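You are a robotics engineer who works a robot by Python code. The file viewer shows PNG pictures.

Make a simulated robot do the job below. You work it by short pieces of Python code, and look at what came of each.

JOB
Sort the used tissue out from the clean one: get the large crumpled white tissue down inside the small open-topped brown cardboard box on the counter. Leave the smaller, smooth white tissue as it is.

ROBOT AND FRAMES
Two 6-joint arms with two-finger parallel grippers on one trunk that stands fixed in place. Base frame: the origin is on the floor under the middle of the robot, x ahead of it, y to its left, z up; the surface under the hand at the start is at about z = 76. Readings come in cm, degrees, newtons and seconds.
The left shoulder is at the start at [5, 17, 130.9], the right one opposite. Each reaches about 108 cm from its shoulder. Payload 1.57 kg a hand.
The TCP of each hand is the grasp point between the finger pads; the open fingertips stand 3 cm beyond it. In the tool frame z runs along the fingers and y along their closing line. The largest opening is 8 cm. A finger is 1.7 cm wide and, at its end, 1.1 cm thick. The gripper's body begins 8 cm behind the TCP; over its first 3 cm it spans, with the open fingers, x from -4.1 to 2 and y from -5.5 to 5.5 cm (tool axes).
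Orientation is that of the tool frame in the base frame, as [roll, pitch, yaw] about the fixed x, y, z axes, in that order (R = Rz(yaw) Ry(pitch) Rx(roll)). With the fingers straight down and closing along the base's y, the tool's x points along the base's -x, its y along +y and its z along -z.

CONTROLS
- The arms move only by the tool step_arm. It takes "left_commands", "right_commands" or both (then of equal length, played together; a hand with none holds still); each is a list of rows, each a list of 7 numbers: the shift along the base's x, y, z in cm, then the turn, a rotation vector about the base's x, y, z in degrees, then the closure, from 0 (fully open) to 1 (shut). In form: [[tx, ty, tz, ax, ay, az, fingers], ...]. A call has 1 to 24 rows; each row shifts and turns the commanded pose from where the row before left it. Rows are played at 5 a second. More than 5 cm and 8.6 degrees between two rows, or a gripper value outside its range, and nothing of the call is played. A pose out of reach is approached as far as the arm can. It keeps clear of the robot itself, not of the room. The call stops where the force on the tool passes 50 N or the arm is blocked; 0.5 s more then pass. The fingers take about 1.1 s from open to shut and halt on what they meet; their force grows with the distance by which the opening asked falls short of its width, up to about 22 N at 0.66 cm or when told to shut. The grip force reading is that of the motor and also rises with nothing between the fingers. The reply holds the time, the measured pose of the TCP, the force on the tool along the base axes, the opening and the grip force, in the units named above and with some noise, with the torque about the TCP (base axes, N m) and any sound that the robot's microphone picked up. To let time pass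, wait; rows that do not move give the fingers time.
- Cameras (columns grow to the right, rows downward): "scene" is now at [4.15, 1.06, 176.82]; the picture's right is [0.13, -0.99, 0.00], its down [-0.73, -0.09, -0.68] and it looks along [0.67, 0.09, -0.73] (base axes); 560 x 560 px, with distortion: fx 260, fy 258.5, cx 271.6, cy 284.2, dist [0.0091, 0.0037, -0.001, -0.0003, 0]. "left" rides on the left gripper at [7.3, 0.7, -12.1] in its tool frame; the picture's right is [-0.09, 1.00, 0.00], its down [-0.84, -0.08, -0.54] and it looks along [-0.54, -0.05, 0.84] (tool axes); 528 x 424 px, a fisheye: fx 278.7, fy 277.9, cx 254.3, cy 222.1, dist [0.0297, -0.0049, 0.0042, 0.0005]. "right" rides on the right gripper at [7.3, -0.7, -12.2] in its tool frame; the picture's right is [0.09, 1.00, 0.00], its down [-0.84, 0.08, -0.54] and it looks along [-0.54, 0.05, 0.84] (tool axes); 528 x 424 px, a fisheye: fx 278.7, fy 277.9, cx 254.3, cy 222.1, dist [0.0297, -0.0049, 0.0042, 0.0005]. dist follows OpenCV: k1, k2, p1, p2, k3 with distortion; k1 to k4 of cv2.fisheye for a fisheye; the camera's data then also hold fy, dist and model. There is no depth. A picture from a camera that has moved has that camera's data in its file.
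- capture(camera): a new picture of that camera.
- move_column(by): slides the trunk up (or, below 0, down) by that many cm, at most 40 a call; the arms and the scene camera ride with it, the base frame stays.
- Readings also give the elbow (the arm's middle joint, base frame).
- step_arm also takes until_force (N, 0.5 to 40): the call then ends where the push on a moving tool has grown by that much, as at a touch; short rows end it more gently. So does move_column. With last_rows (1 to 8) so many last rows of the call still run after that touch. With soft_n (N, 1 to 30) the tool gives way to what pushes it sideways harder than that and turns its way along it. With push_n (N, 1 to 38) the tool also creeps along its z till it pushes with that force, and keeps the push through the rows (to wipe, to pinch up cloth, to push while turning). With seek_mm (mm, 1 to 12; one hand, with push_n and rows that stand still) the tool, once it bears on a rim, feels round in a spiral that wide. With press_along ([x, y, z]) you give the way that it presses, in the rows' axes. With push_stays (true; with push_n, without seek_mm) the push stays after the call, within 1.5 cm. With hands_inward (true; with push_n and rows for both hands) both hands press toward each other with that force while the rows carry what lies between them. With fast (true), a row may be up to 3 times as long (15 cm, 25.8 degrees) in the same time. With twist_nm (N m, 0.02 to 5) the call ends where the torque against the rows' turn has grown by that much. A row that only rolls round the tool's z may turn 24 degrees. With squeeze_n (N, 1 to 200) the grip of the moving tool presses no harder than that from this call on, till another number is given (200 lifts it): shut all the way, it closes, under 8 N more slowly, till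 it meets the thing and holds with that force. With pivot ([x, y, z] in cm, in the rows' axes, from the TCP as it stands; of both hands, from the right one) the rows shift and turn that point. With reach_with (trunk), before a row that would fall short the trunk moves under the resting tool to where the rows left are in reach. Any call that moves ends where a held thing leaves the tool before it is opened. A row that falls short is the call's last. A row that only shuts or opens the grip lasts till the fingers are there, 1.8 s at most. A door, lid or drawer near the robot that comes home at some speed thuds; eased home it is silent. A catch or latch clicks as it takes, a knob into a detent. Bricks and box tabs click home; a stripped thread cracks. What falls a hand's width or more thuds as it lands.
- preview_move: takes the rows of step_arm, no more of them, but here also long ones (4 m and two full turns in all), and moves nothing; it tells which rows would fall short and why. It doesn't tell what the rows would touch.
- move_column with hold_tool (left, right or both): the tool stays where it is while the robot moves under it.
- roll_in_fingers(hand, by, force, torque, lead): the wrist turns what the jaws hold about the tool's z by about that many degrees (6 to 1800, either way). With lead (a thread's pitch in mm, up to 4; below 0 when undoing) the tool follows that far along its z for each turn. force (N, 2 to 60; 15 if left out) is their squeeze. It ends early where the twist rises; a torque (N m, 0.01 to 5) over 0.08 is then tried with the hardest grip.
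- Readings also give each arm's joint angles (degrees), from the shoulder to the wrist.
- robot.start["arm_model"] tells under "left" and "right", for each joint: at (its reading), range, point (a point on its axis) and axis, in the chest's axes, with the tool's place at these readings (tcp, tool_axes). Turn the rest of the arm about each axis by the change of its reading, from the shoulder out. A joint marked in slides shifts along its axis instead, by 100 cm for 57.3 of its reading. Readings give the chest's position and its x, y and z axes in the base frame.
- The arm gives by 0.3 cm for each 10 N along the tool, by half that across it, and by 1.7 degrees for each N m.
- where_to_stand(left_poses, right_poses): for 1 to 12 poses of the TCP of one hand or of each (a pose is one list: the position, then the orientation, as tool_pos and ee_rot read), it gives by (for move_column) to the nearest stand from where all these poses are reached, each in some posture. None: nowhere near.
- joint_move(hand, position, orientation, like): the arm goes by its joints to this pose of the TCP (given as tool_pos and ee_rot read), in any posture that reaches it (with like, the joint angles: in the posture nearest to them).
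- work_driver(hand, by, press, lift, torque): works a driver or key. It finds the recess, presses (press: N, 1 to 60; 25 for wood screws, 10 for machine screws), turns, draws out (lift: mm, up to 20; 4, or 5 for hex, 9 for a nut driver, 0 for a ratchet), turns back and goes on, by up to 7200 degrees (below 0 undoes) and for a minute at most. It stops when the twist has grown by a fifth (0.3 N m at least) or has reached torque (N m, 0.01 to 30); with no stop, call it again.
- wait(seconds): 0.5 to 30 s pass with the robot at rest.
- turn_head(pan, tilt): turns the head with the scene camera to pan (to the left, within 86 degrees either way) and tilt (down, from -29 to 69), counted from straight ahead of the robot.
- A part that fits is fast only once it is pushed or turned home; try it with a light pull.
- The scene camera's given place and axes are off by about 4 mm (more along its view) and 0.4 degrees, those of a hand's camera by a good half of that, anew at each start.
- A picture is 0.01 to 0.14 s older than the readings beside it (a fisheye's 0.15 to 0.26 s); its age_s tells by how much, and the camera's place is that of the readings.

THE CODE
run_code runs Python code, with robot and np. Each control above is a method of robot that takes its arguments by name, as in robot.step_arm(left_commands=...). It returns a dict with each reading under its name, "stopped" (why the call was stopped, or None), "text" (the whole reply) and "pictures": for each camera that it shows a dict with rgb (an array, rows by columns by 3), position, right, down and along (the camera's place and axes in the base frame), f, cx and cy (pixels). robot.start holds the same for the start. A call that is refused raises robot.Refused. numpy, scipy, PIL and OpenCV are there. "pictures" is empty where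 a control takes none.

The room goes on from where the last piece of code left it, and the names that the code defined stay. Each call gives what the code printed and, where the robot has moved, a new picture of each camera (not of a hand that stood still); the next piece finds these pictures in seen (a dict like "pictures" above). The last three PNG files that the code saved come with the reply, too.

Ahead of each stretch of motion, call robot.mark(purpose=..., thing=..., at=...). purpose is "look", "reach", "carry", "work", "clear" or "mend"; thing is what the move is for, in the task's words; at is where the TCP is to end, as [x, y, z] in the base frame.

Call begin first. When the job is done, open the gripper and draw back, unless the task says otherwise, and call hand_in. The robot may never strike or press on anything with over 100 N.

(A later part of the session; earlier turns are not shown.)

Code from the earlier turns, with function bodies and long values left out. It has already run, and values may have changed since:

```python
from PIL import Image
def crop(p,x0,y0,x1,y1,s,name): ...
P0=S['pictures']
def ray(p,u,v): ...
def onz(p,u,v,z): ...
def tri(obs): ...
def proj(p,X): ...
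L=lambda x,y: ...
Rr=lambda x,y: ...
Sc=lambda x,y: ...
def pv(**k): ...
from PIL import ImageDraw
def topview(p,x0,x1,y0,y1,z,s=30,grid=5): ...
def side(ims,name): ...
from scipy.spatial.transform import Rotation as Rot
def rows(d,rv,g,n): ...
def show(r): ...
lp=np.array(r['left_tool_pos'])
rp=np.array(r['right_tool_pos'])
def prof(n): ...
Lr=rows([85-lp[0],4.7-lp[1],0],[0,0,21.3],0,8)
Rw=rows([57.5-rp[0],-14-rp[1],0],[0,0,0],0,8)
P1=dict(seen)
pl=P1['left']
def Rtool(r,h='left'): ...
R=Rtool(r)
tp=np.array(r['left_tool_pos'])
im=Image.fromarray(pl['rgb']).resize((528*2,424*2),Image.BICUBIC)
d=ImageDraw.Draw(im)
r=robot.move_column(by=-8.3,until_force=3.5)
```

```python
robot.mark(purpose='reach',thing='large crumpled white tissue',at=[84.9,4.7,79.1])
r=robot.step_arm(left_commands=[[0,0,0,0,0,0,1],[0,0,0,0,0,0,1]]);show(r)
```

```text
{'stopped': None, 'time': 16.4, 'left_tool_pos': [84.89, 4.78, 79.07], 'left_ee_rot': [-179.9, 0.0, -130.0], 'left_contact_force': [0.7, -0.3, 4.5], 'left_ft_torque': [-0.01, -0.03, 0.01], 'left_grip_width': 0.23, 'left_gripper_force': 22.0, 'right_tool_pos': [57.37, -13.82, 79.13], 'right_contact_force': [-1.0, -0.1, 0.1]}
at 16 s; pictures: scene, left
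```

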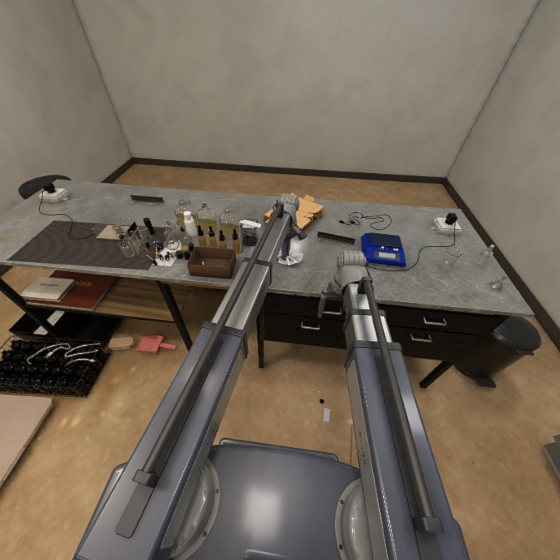

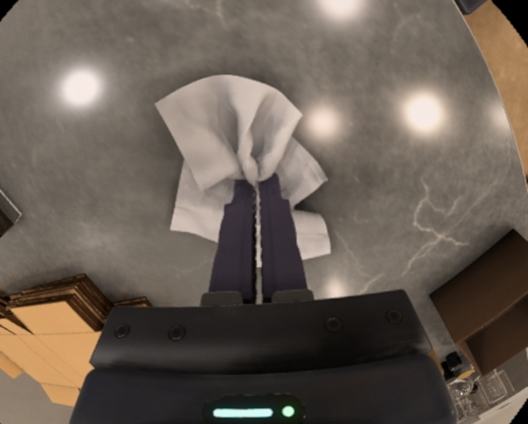

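```python
robot.mark(purpose='carry',thing='large crumpled white tissue',at=[84.9,4.7,96.1])
r=robot.move_column(by=17);show(r)
P2={k:robot.capture(camera=k)['pictures'][k] for k in ('left','right','scene')}
crop(P2['scene'],170,200,340,320,6,'s.png')
crop(P2['right'],264,150,528,400,4,'r.png')
crop(P2['left'],130,40,400,310,4,'l.png')
```

```text
{'stopped': None, 'time': 18.6, 'left_tool_pos': [84.92, 4.77, 96.2], 'left_ee_rot': [-179.9, -0.1, -130.0], 'left_contact_force': [0.1, 0.5, 0.1], 'left_ft_torque': [0.02, -0.03, 0.0], 'left_grip_width': 0.22, 'left_gripper_force': 21.8, 'right_tool_pos': [57.24, -13.92, 96.2], 'right_contact_force': [-0.2, -0.3, -0.3]}
at 19 s; pictures: scene, right, left, s.png, r.png, l.png
```

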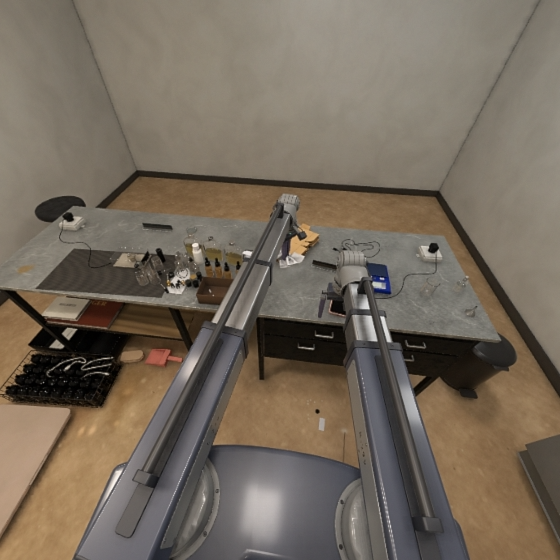

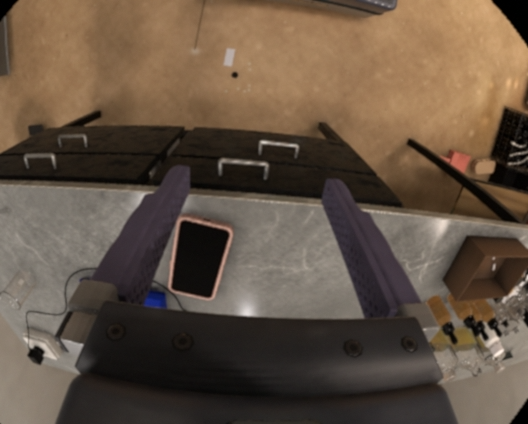

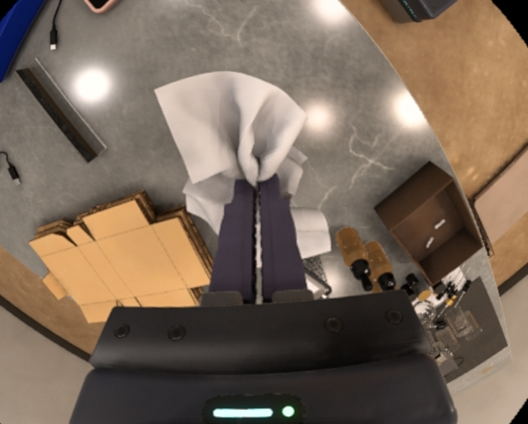

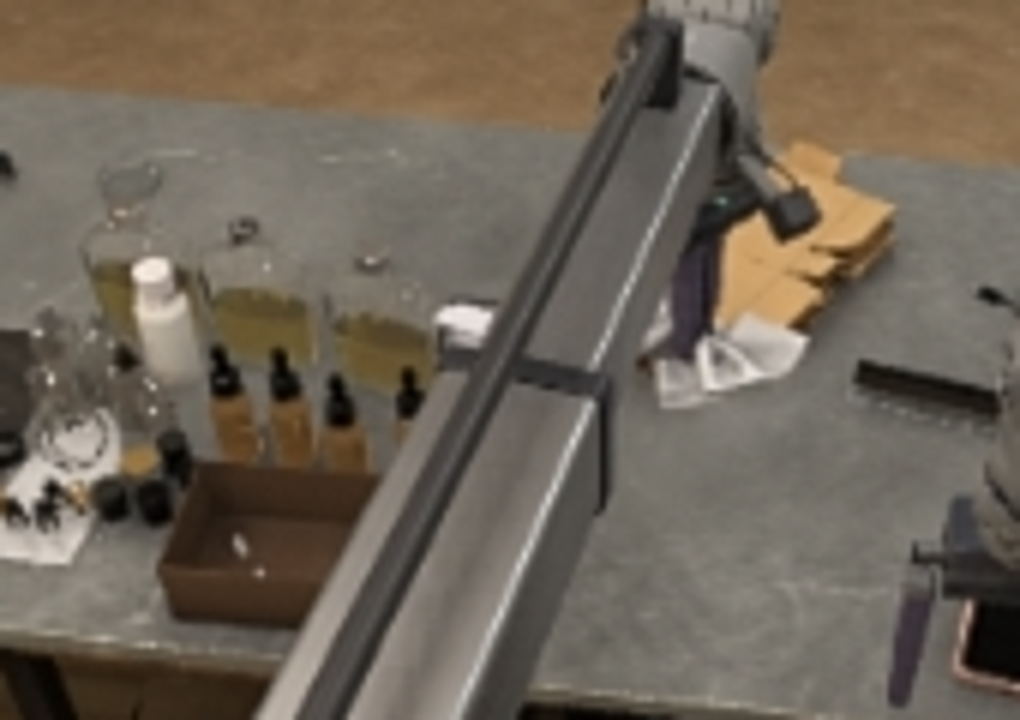

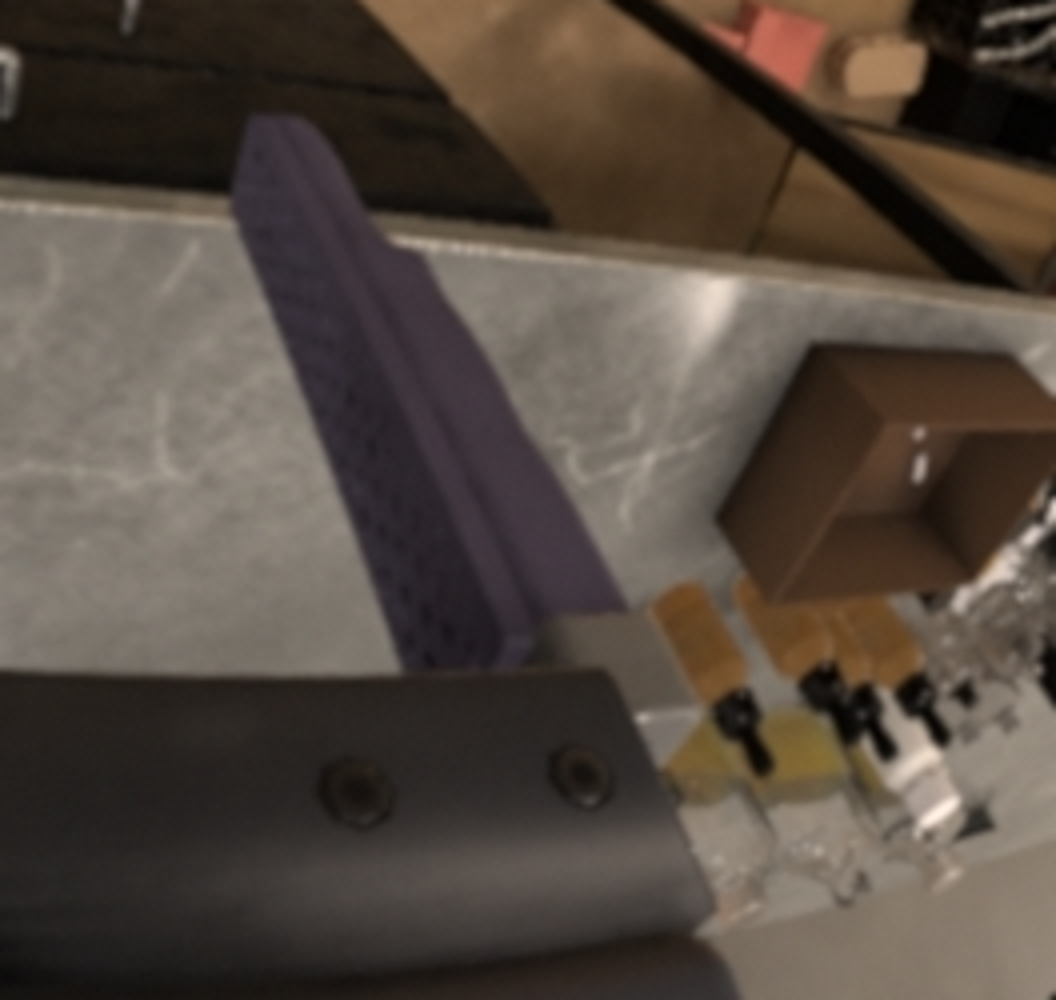

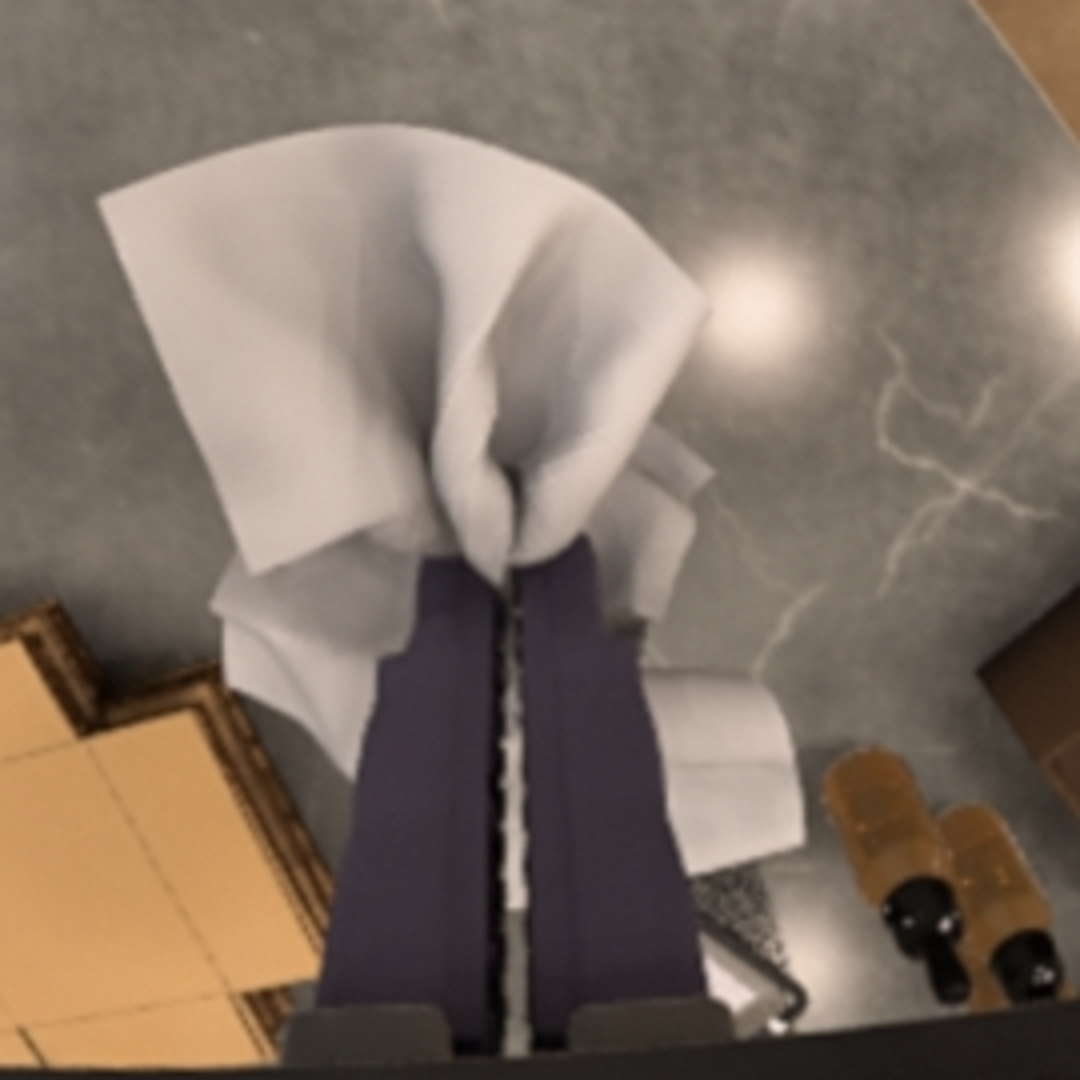

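```python
L2=lambda x,y:(P2['left'],130+(x+.5)/4-.5,40+(y+.5)/4-.5)
S2=lambda x,y:(P2['scene'],170+(x+.5)/6-.5,200+(y+.5)/6-.5)
R=Rtool(r);tp=np.array(r['left_tool_pos'])
def tt(X): return (R.T@(np.array(X)-tp)).round(1)
for n,o in dict(c1=[L2(100,203),S2(810,337)],fold=[L2(248,573),S2(747,314)],edge=[L2(706,303),S2(706,390)],c2=[L2(714,472),S2(697,404)],c2b=[L2(695,520),S2(663,407)]).items():
    X,e=tri(o);print(n,X,e,tt(X))
out=[(100,203),(250,140),(380,125),(600,195),(706,303),(714,472),(695,520),(770,685),(804,843),(690,875),(355,778),(228,685),(212,607),(248,573)]
for z in (91,93,95):
    print(z,[tuple(tt(onz(*L2(*q),z))[:2].tolist()) for q in out])
# box rim from left camera views
pl=P2['left']
crop(pl,360,140,510,300,6,'l.png')
side([topview(p,66,86,20,44,82.6,20) for p in (P0['left'],P1['left'],P2['left'])],'t.png')
```

```text
c1 [83.29 -2.21 96.83] [0.43, 0.43] [ 6.4 -3.2 -0.6]
fold [86.45  1.96 95.34] [0.56, 0.56] [ 1.2 -3.   0.9]
edge [80.03  4.03 93.84] [0.67, 0.67] [3.7 3.3 2.4]
c2 [81.46  5.62 91.71] [0.4, 0.4] [1.6 3.2 4.5]
c2b [82.74  7.54 89.54] [0.19, 0.19] [-0.7  3.5  6.7]
91 [(6.4, -5.7), (6.9, -3.2), (6.9, -1.2), (5.5, 1.9), (3.7, 3.4), (0.9, 3.5), (0.1, 3.2), (-3.3, 4.5), (-7.0, 5.4), (-7.6, 3.1), (-4.6, -3.3), (-2.3, -5.3), (-0.8, -5.2), (-0.2, -4.5)]
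93 [(6.5, -5.0), (7.0, -2.8), (6.9, -1.0), (5.7, 1.7), (4.1, 3.1), (1.6, 3.1), (0.9, 2.8), (-2.0, 4.1), (-5.4, 4.8), (-5.9, 2.8), (-3.2, -2.9), (-1.2, -4.6), (0.2, -4.6), (0.7, -3.9)]
95 [(6.6, -4.3), (7.0, -2.3), (7.0, -0.8), (5.9, 1.6), (4.5, 2.7), (2.4, 2.8), (1.7, 2.5), (-0.8, 3.6), (-3.7, 4.3), (-4.2, 2.5), (-1.8, -2.4), (-0.1, -3.9), (1.1, -3.9), (1.5, -3.3)]
at 19 s; pictures: l.png, t.png
```

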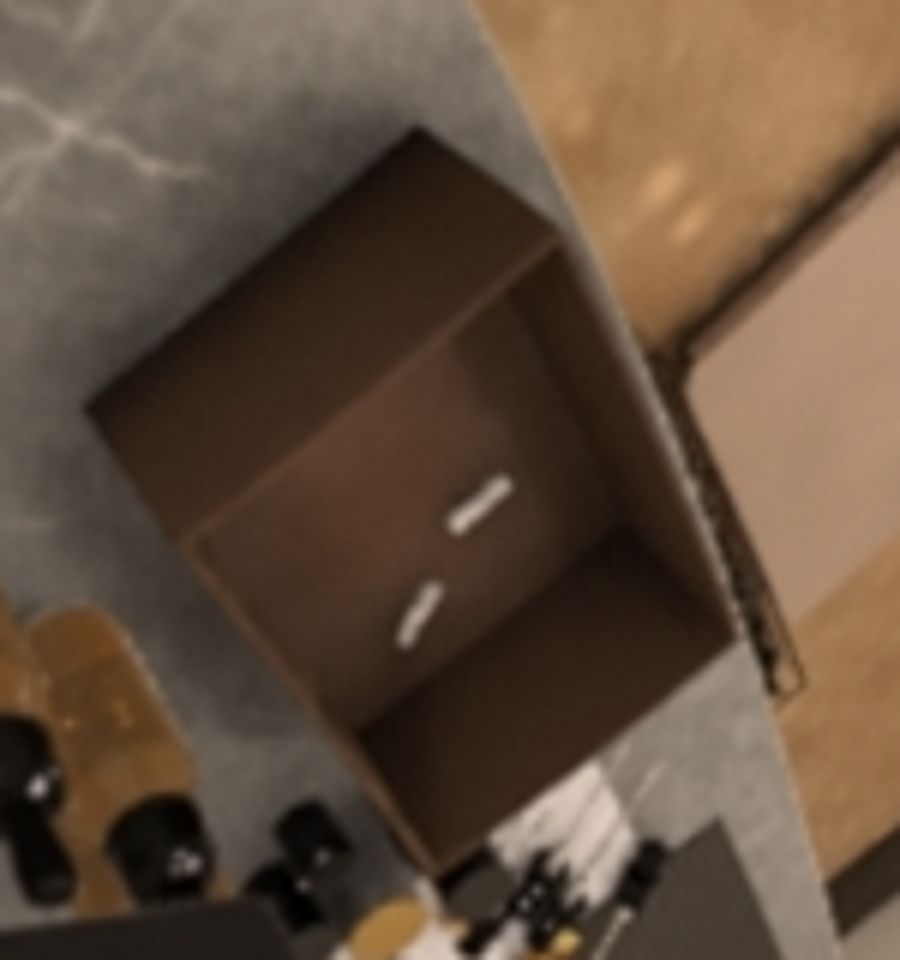

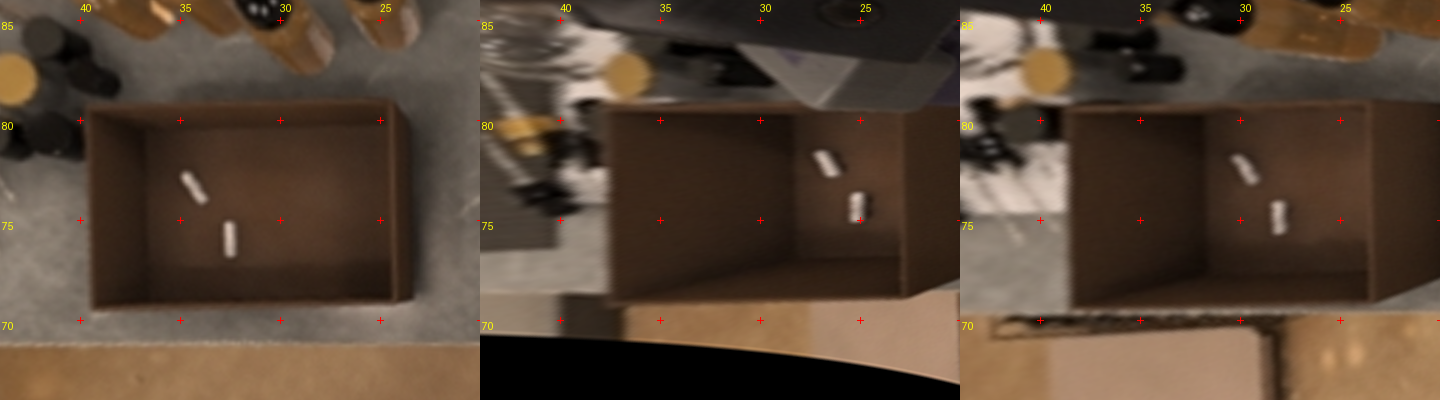

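```python
L3=lambda x,y:(P2['left'],360+(x+.5)/6-.5,140+(y+.5)/6-.5)
L1=lambda x,y:(P1['left'],(x+.5)/2-.5,(y+.5)/2-.5)
print('near right',tri([L(616,56),L3(560,233),L1(1002,435)]))
print('far right',tri([L(628,275),L3(186,545)]))
print('near left',tri([L(933,60),L3(738,637),L1(1034,572)]))
print('far left',tri([L(929,265),L3(436,876),L1(915,660)]))
print('bottom near right',onz(*L3(416,125),76),'bottom far right',onz(*L3(84,408),76))
print('items',tri([L(798,126),L3(480,505)]),tri([L(833,182),L3(420,615)]))
pv(left_commands=[[75.7-tp[0],31.8-tp[1],0,0,0,40,0]])
pv(left_commands=[[75.7-tp[0],31.8-tp[1],0,0,0,55,0]])
```

```text
near right (array([70.6 , 24.36, 81.48]), [0.28, 0.14, 0.18])
far right (array([80.98, 24.47, 81.8 ]), [0.14, 0.14])
near left (array([70.23, 40.05, 81.44]), [0.17, 0.13, 0.1])
far left (array([80.69, 40.54, 81.36]), [0.14, 0.16, 0.11])
bottom near right [70.57453837 24.04566819 76.        ] bottom far right [80.98210627 24.34616165 76.        ]
items (array([74.16, 34.74, 76.71]), [0.16, 0.16]) (array([77.12, 36.81, 76.72]), [0.18, 0.18])
{'left_commands': [[np.float64(-9.219999999999999), np.float64(27.03), 0, 0, 0, 40, 0]]} -> every row is in reach
{'left_commands': [[np.float64(-9.219999999999999), np.float64(27.03), 0, 0, 0, 55, 0]]} -> every row is in reach
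at 19 s; pictures: scene
```

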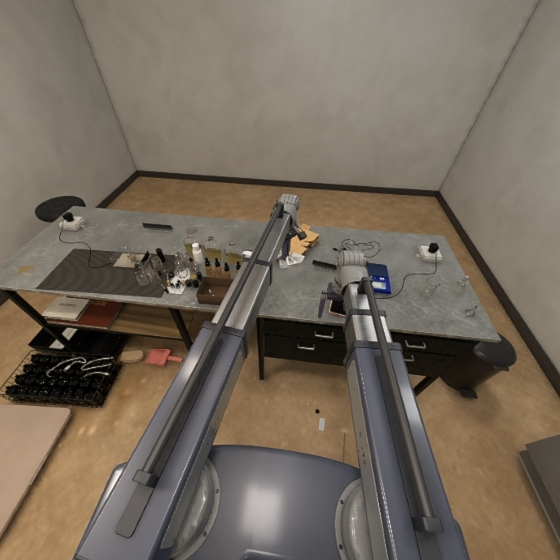

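```python
robot.mark(purpose='carry',thing='large crumpled white tissue',at=[75.4,32.6,80.2])
r=robot.step_arm(left_commands=rows([75.4-tp[0],32.6-tp[1],0],[0,0,40],1,15));show(r)
if r['stopped'] is None and abs(r['left_tool_pos'][1]-32.6)<0.6:
    r=robot.move_column(by=-6.5);show(r)
P3={k:robot.capture(camera=k)['pictures'][k] for k in ('left','right','scene')}
crop(P3['scene'],150,200,290,320,7,'s.png')
crop(P3['right'],400,200,528,380,5,'r.png')
crop(P3['left'],130,40,400,310,4,'l.png')
```

```text
{'stopped': None, 'time': 22.6, 'left_tool_pos': [75.58, 32.72, 96.16], 'left_ee_rot': [179.9, 0.1, -89.8], 'left_contact_force': [0.0, 0.0, 0.0], 'left_ft_torque': [0.01, 0.0, -0.03], 'left_grip_width': 0.22, 'left_gripper_force': 21.9, 'right_tool_pos': [57.27, -13.9, 96.15], 'right_contact_force': [-0.1, 0.4, 0.1]}
{'stopped': None, 'time': 24.1, 'left_tool_pos': [75.54, 32.64, 89.59], 'left_ee_rot': [179.9, 0.1, -89.9], 'left_contact_force': [0.1, -0.4, -0.7], 'left_ft_torque': [0.01, 0.02, -0.04], 'left_grip_width': 0.22, 'left_gripper_force': 22.4, 'right_tool_pos': [57.31, -13.81, 89.53], 'right_contact_force': [-0.1, -0.8, 0.7]}
at 24 s; pictures: scene, right, left, s.png, r.png, l.png
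```

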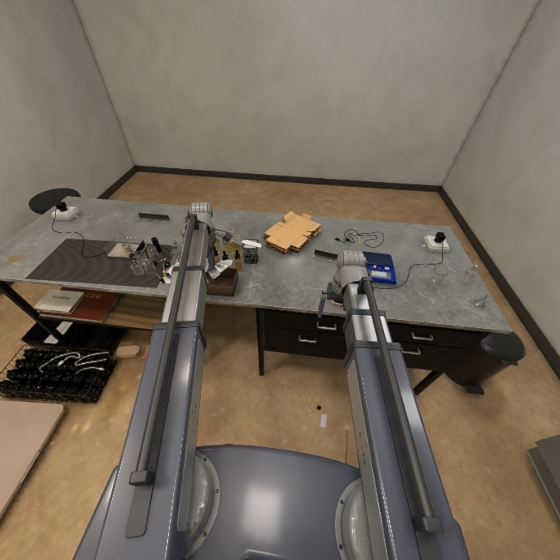

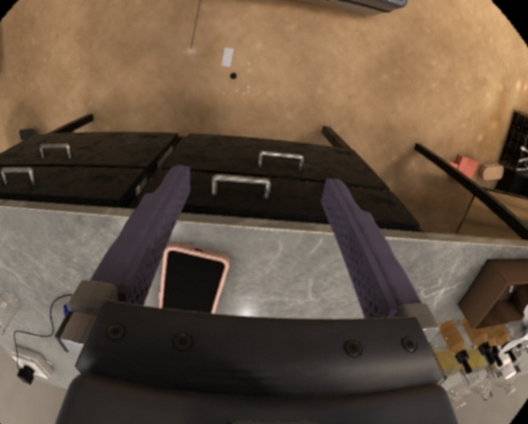

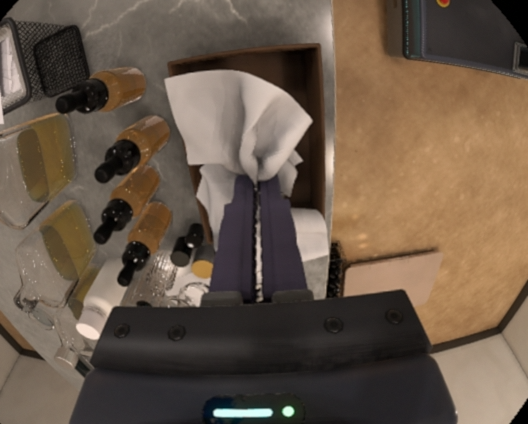

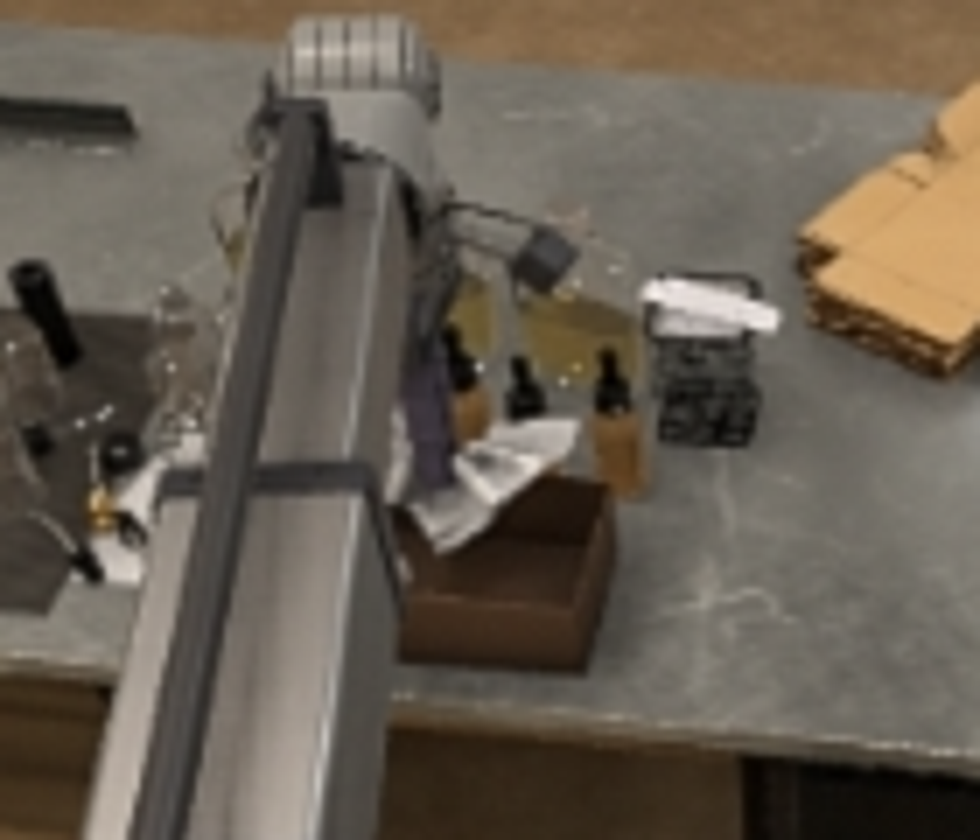

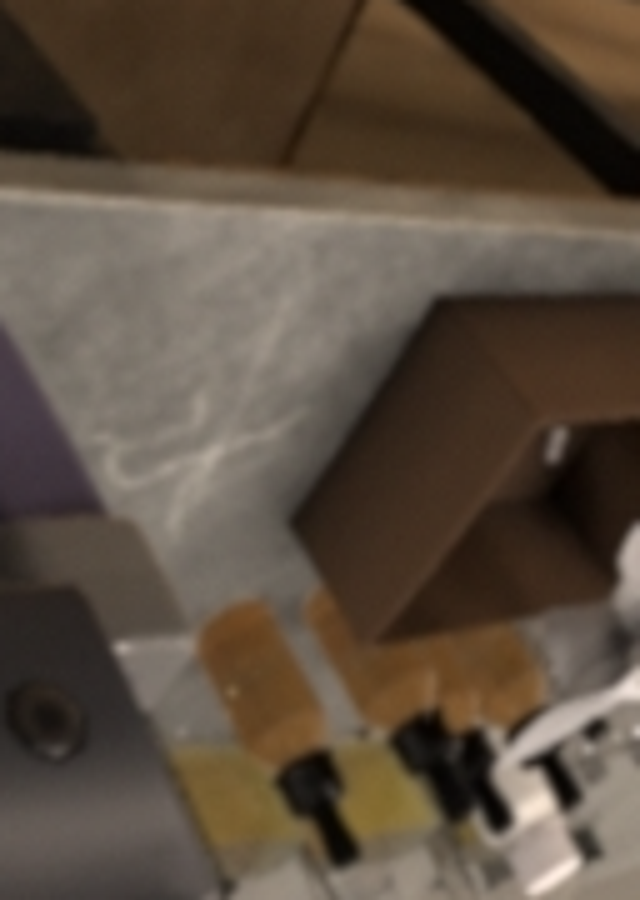

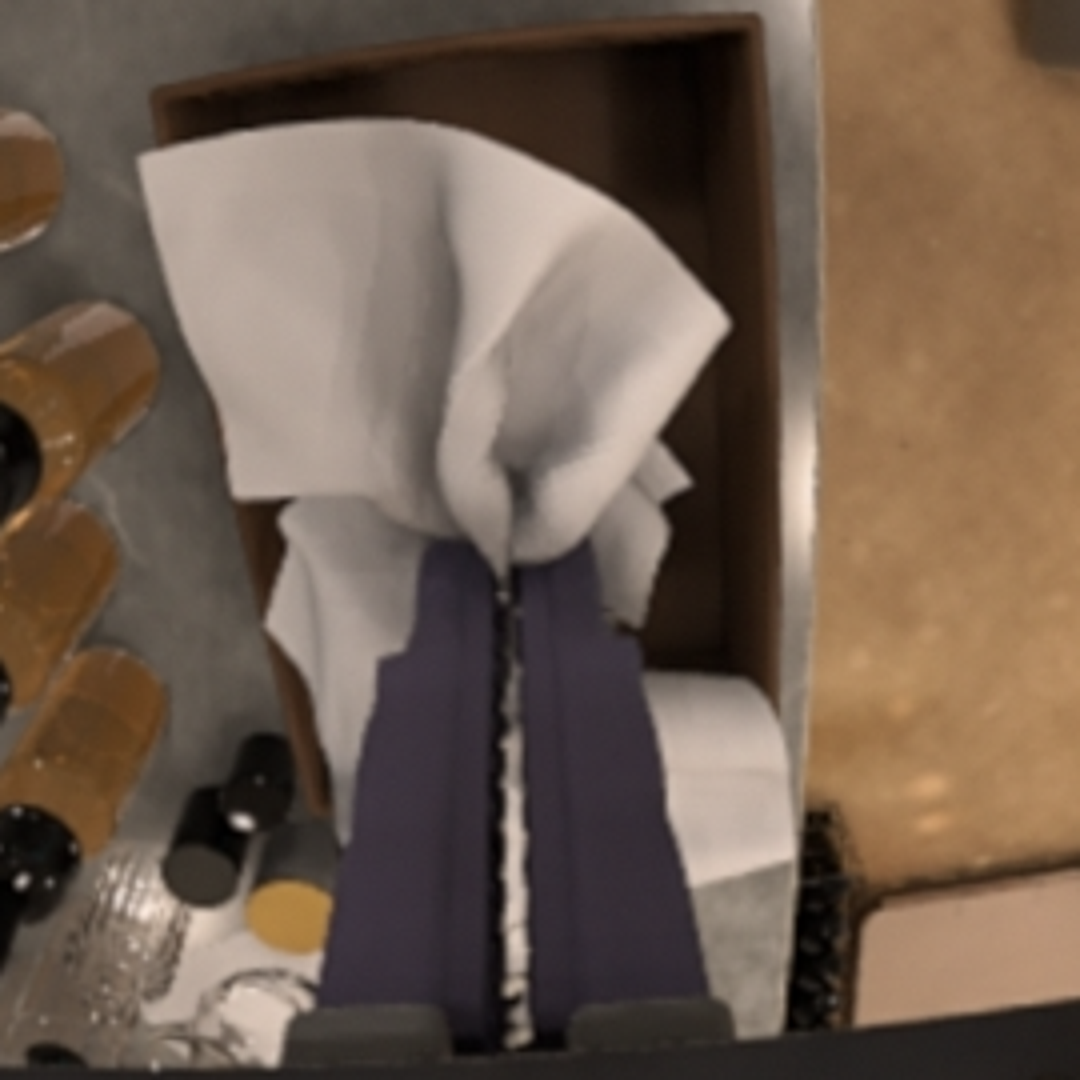

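```python
robot.mark(purpose='carry',thing='large crumpled white tissue',at=[75.5,32.6,80.1])
r=robot.move_column(by=-9.5,until_force=3.5);show(r)
P4={k:robot.capture(camera=k)['pictures'][k] for k in ('left','right','scene')}
crop(P4['scene'],150,200,290,320,7,'s.png')
crop(P4['left'],100,20,420,320,3,'l.png')
```

```text
{'stopped': None, 'time': 31.0, 'left_tool_pos': [75.54, 32.64, 80.12], 'left_ee_rot': [179.9, 0.1, -89.9], 'left_contact_force': [-0.1, 0.0, 0.3], 'left_ft_torque': [-0.02, -0.02, 0.02], 'left_grip_width': 0.22, 'left_gripper_force': 22.0, 'right_tool_pos': [57.34, -13.9, 80.05], 'right_contact_force': [0.2, 0.6, 0.2]}
at 31 s; pictures: scene, right, left, s.png, l.png
```

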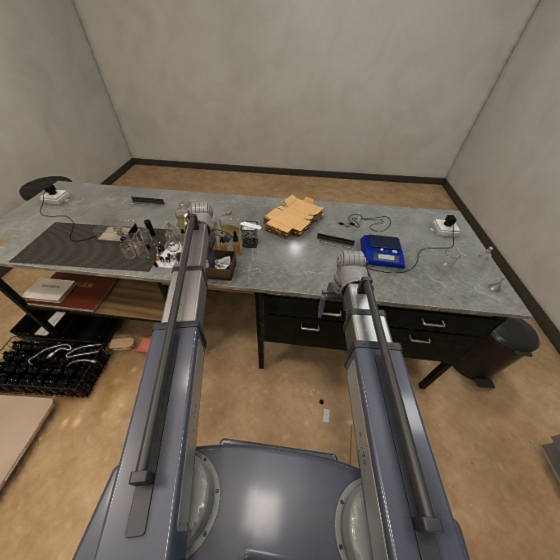

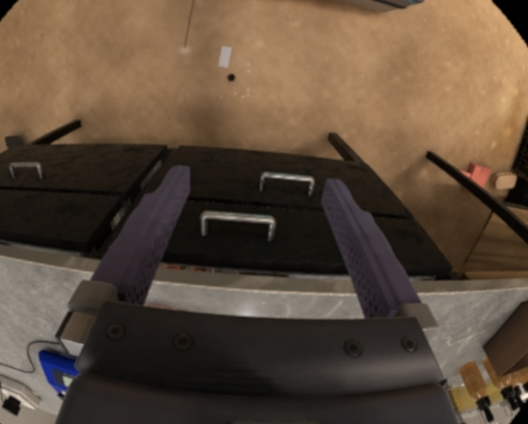

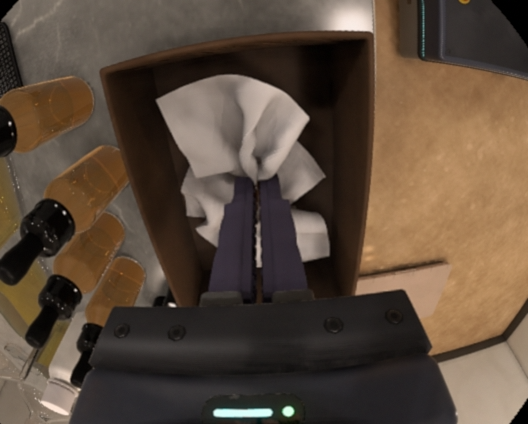

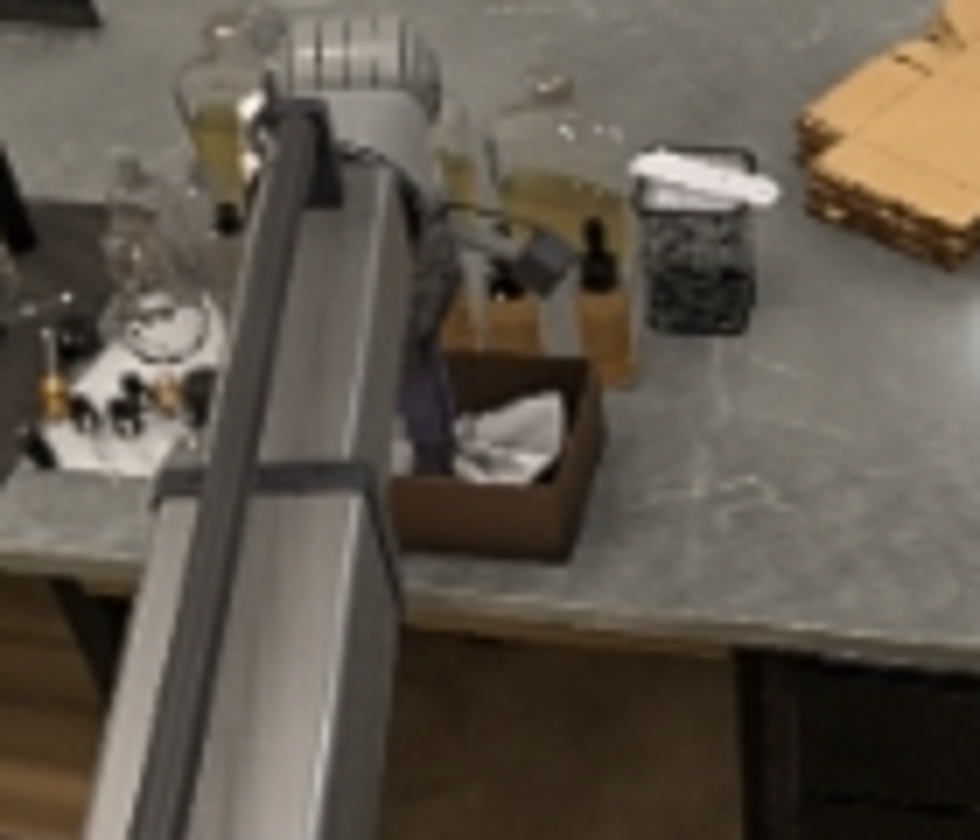

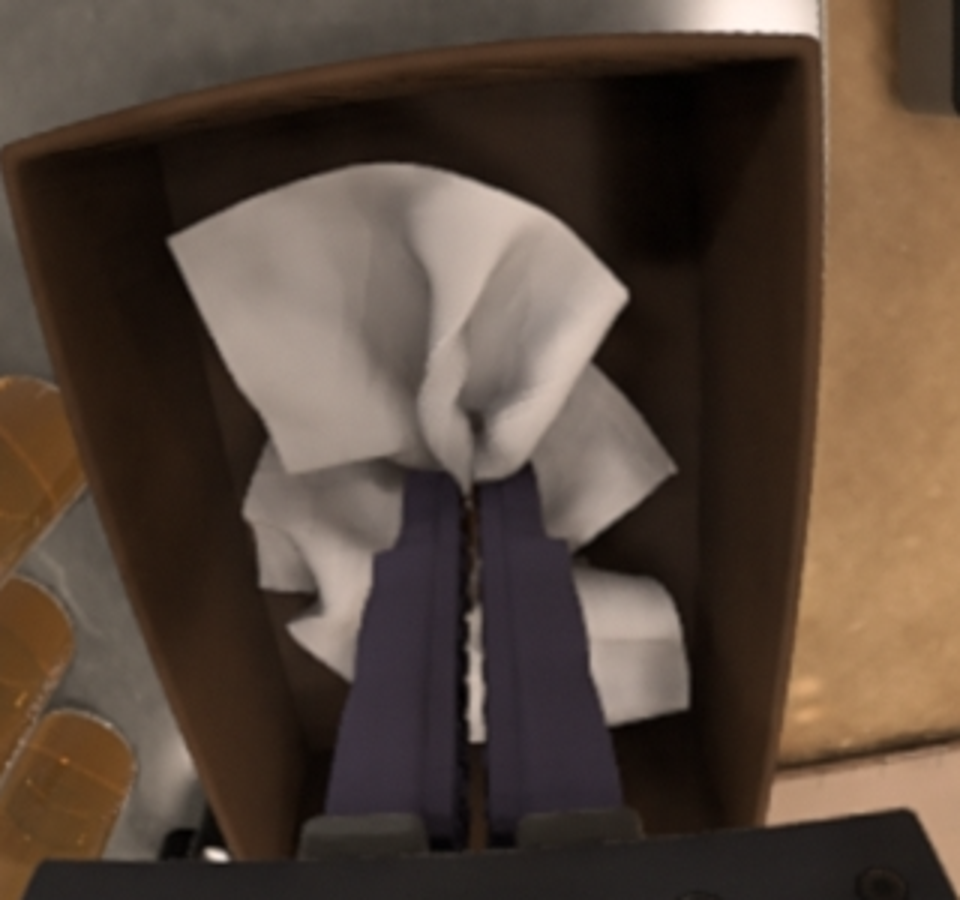

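```python
robot.mark(purpose='clear',thing='large crumpled white tissue',at=[75.5,32.6,97.1])
r=robot.step_arm(left_commands=[[0,0,0,0,0,0,0.55]]);show(r)
if r['left_grip_width']>2.8:
    r=robot.move_column(by=17);show(r)
P5={k:robot.capture(camera=k)['pictures'][k] for k in ('left','right','scene')}
crop(P5['scene'],150,200,290,320,7,'s.png')
crop(P5['right'],400,200,528,380,5,'r.png')
crop(P5['left'],150,20,370,240,4,'l.png')
```

```text
{'stopped': None, 'time': 32.8, 'left_tool_pos': [75.66, 32.5, 79.99], 'left_ee_rot': [179.9, 0.1, -89.9], 'left_contact_force': [-0.4, 0.3, 0.7], 'left_ft_torque': [0.0, 0.0, 0.02], 'left_grip_width': 3.63, 'left_gripper_force': 0.1, 'right_tool_pos': [57.23, -13.83, 80.04], 'right_contact_force': [-0.2, -0.4, 0.3]}
{'stopped': None, 'time': 35.5, 'left_tool_pos': [75.53, 32.7, 97.07], 'left_ee_rot': [179.9, 0.1, -89.9], 'left_contact_force': [-0.1, -0.4, 0.6], 'left_ft_torque': [0.0, 0.0, -0.02], 'left_grip_width': 3.63, 'left_gripper_force': 0.0, 'right_tool_pos': [57.31, -13.86, 97.11], 'right_contact_force': [0.8, 0.7, 1.0]}
at 35 s; pictures: scene, right, left, s.png, r.png, l.png
```

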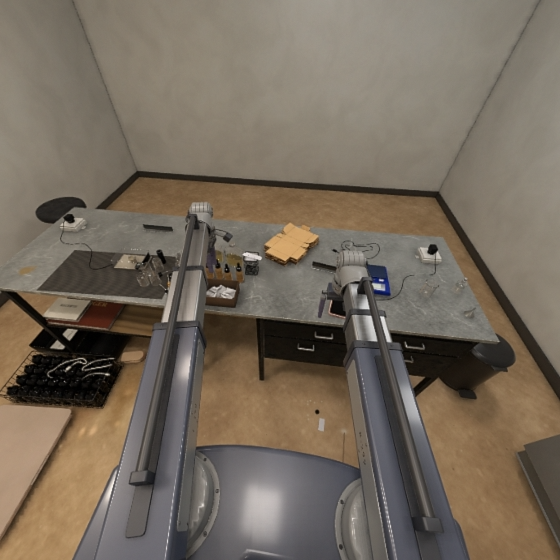

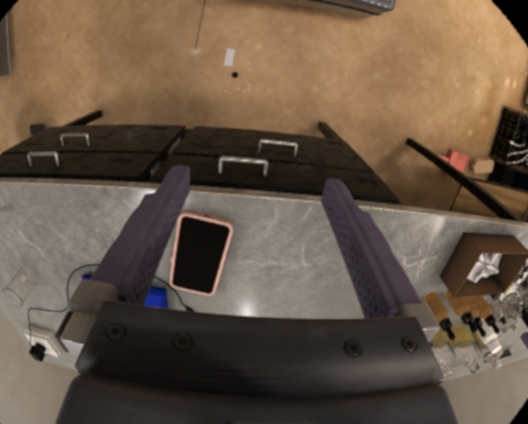

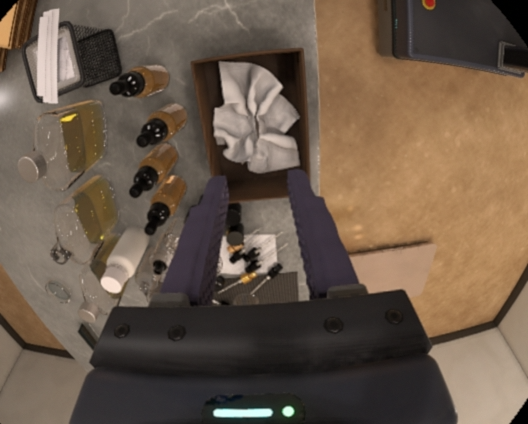

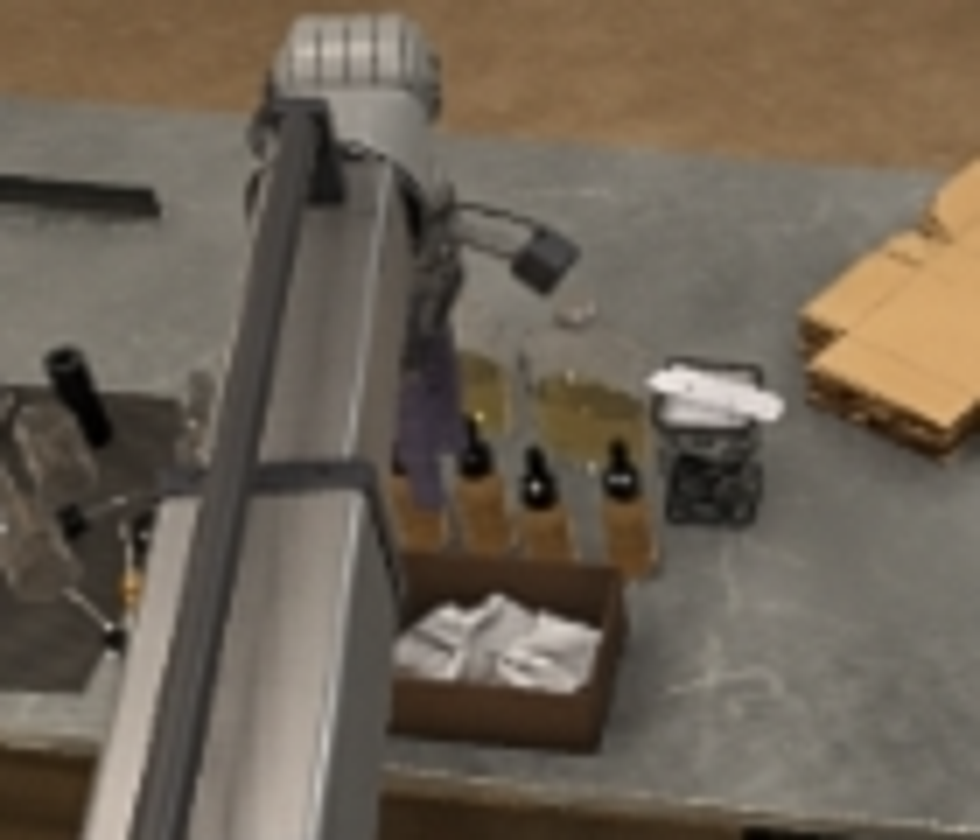

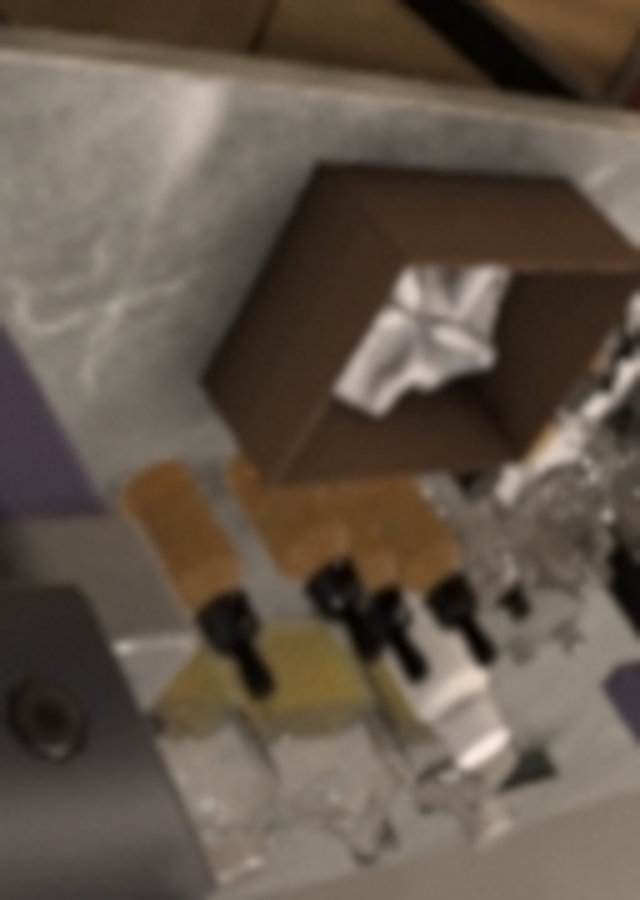

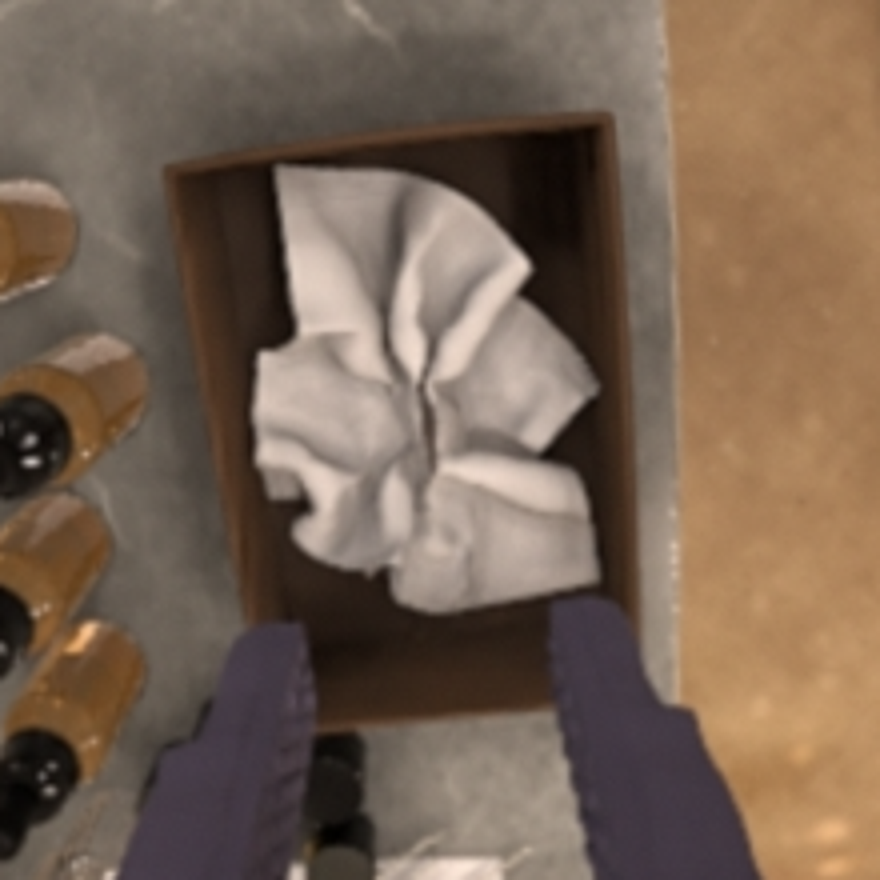

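```python
L5=lambda x,y:(P5['left'],150+(x+.5)/4-.5,20+(y+.5)/4-.5)
S5=lambda x,y:(P5['scene'],150+(x+.5)/7-.5,200+(y+.5)/7-.5)
print('rim',onz(*L5(610,114),81.6),onz(*L5(165,167),81.6))
print('tissue corner',tri([L5(277,166),S5(602,632)]),tri([L5(258,352),S5(497,594)]))
robot.mark(purpose='clear',thing='large crumpled white tissue',at=[63.5,30,97.1])
r=robot.step_arm(left_commands=rows([-12,-2.6,0],[0,0,0],0,8));show(r)
P6={k:robot.capture(camera=k)['pictures'][k] for k in ('left','scene')}
side([topview(p,66,102,12,46,z,16) for p,z in ((P0['left'],81.6),(P6['left'],81.6))],'t.png')
crop(P6['scene'],150,220,290,330,7,'s.png')
```

```text
rim [70.49267717 24.33800089 81.6       ] [80.8767897  24.55894319 81.6       ]
tissue corner (array([78.14, 25.8 , 79.33]), [0.97, 0.97]) (array([78.75, 31.36, 81.32]), [2.0, 2.0])
{'stopped': None, 'time': 37.5, 'left_tool_pos': [63.38, 30.17, 97.06], 'left_ee_rot': [179.9, 0.1, -89.9], 'left_contact_force': [0.0, 0.8, -0.7], 'left_ft_torque': [-0.01, 0.0, -0.03], 'left_grip_width': 8.0, 'left_gripper_force': 0.1, 'right_tool_pos': [57.28, -13.86, 97.12], 'right_contact_force': [-0.5, 0.1, 0.1]}
at 38 s; pictures: scene, left, t.png, s.png
```

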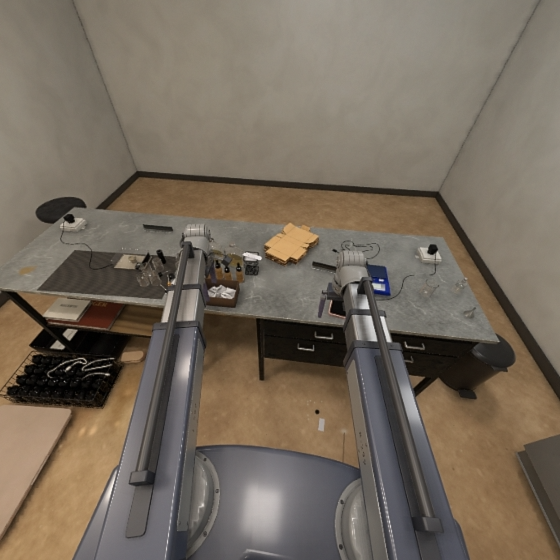

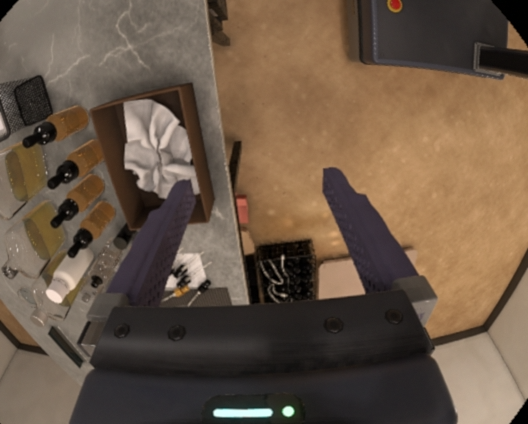

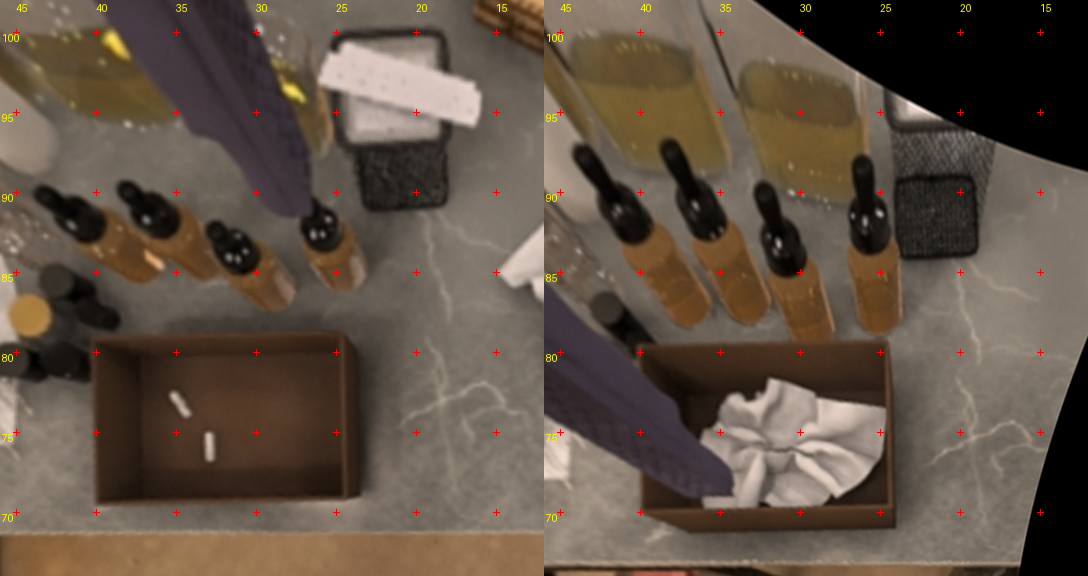

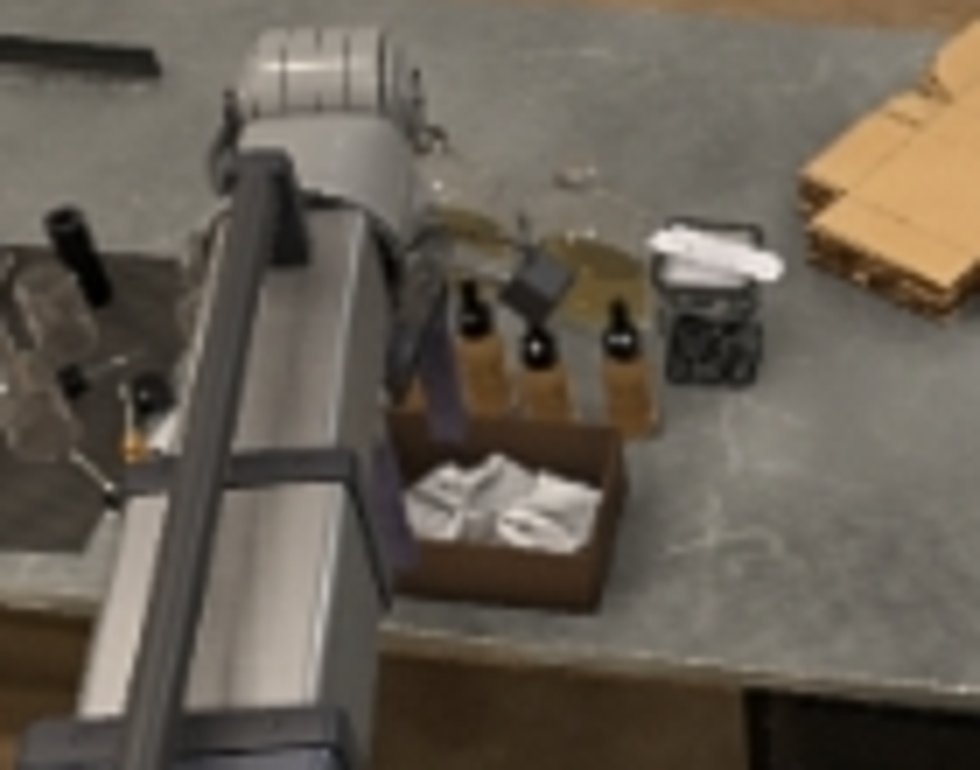

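Request:
hand_in()

```text
Handed in.
```

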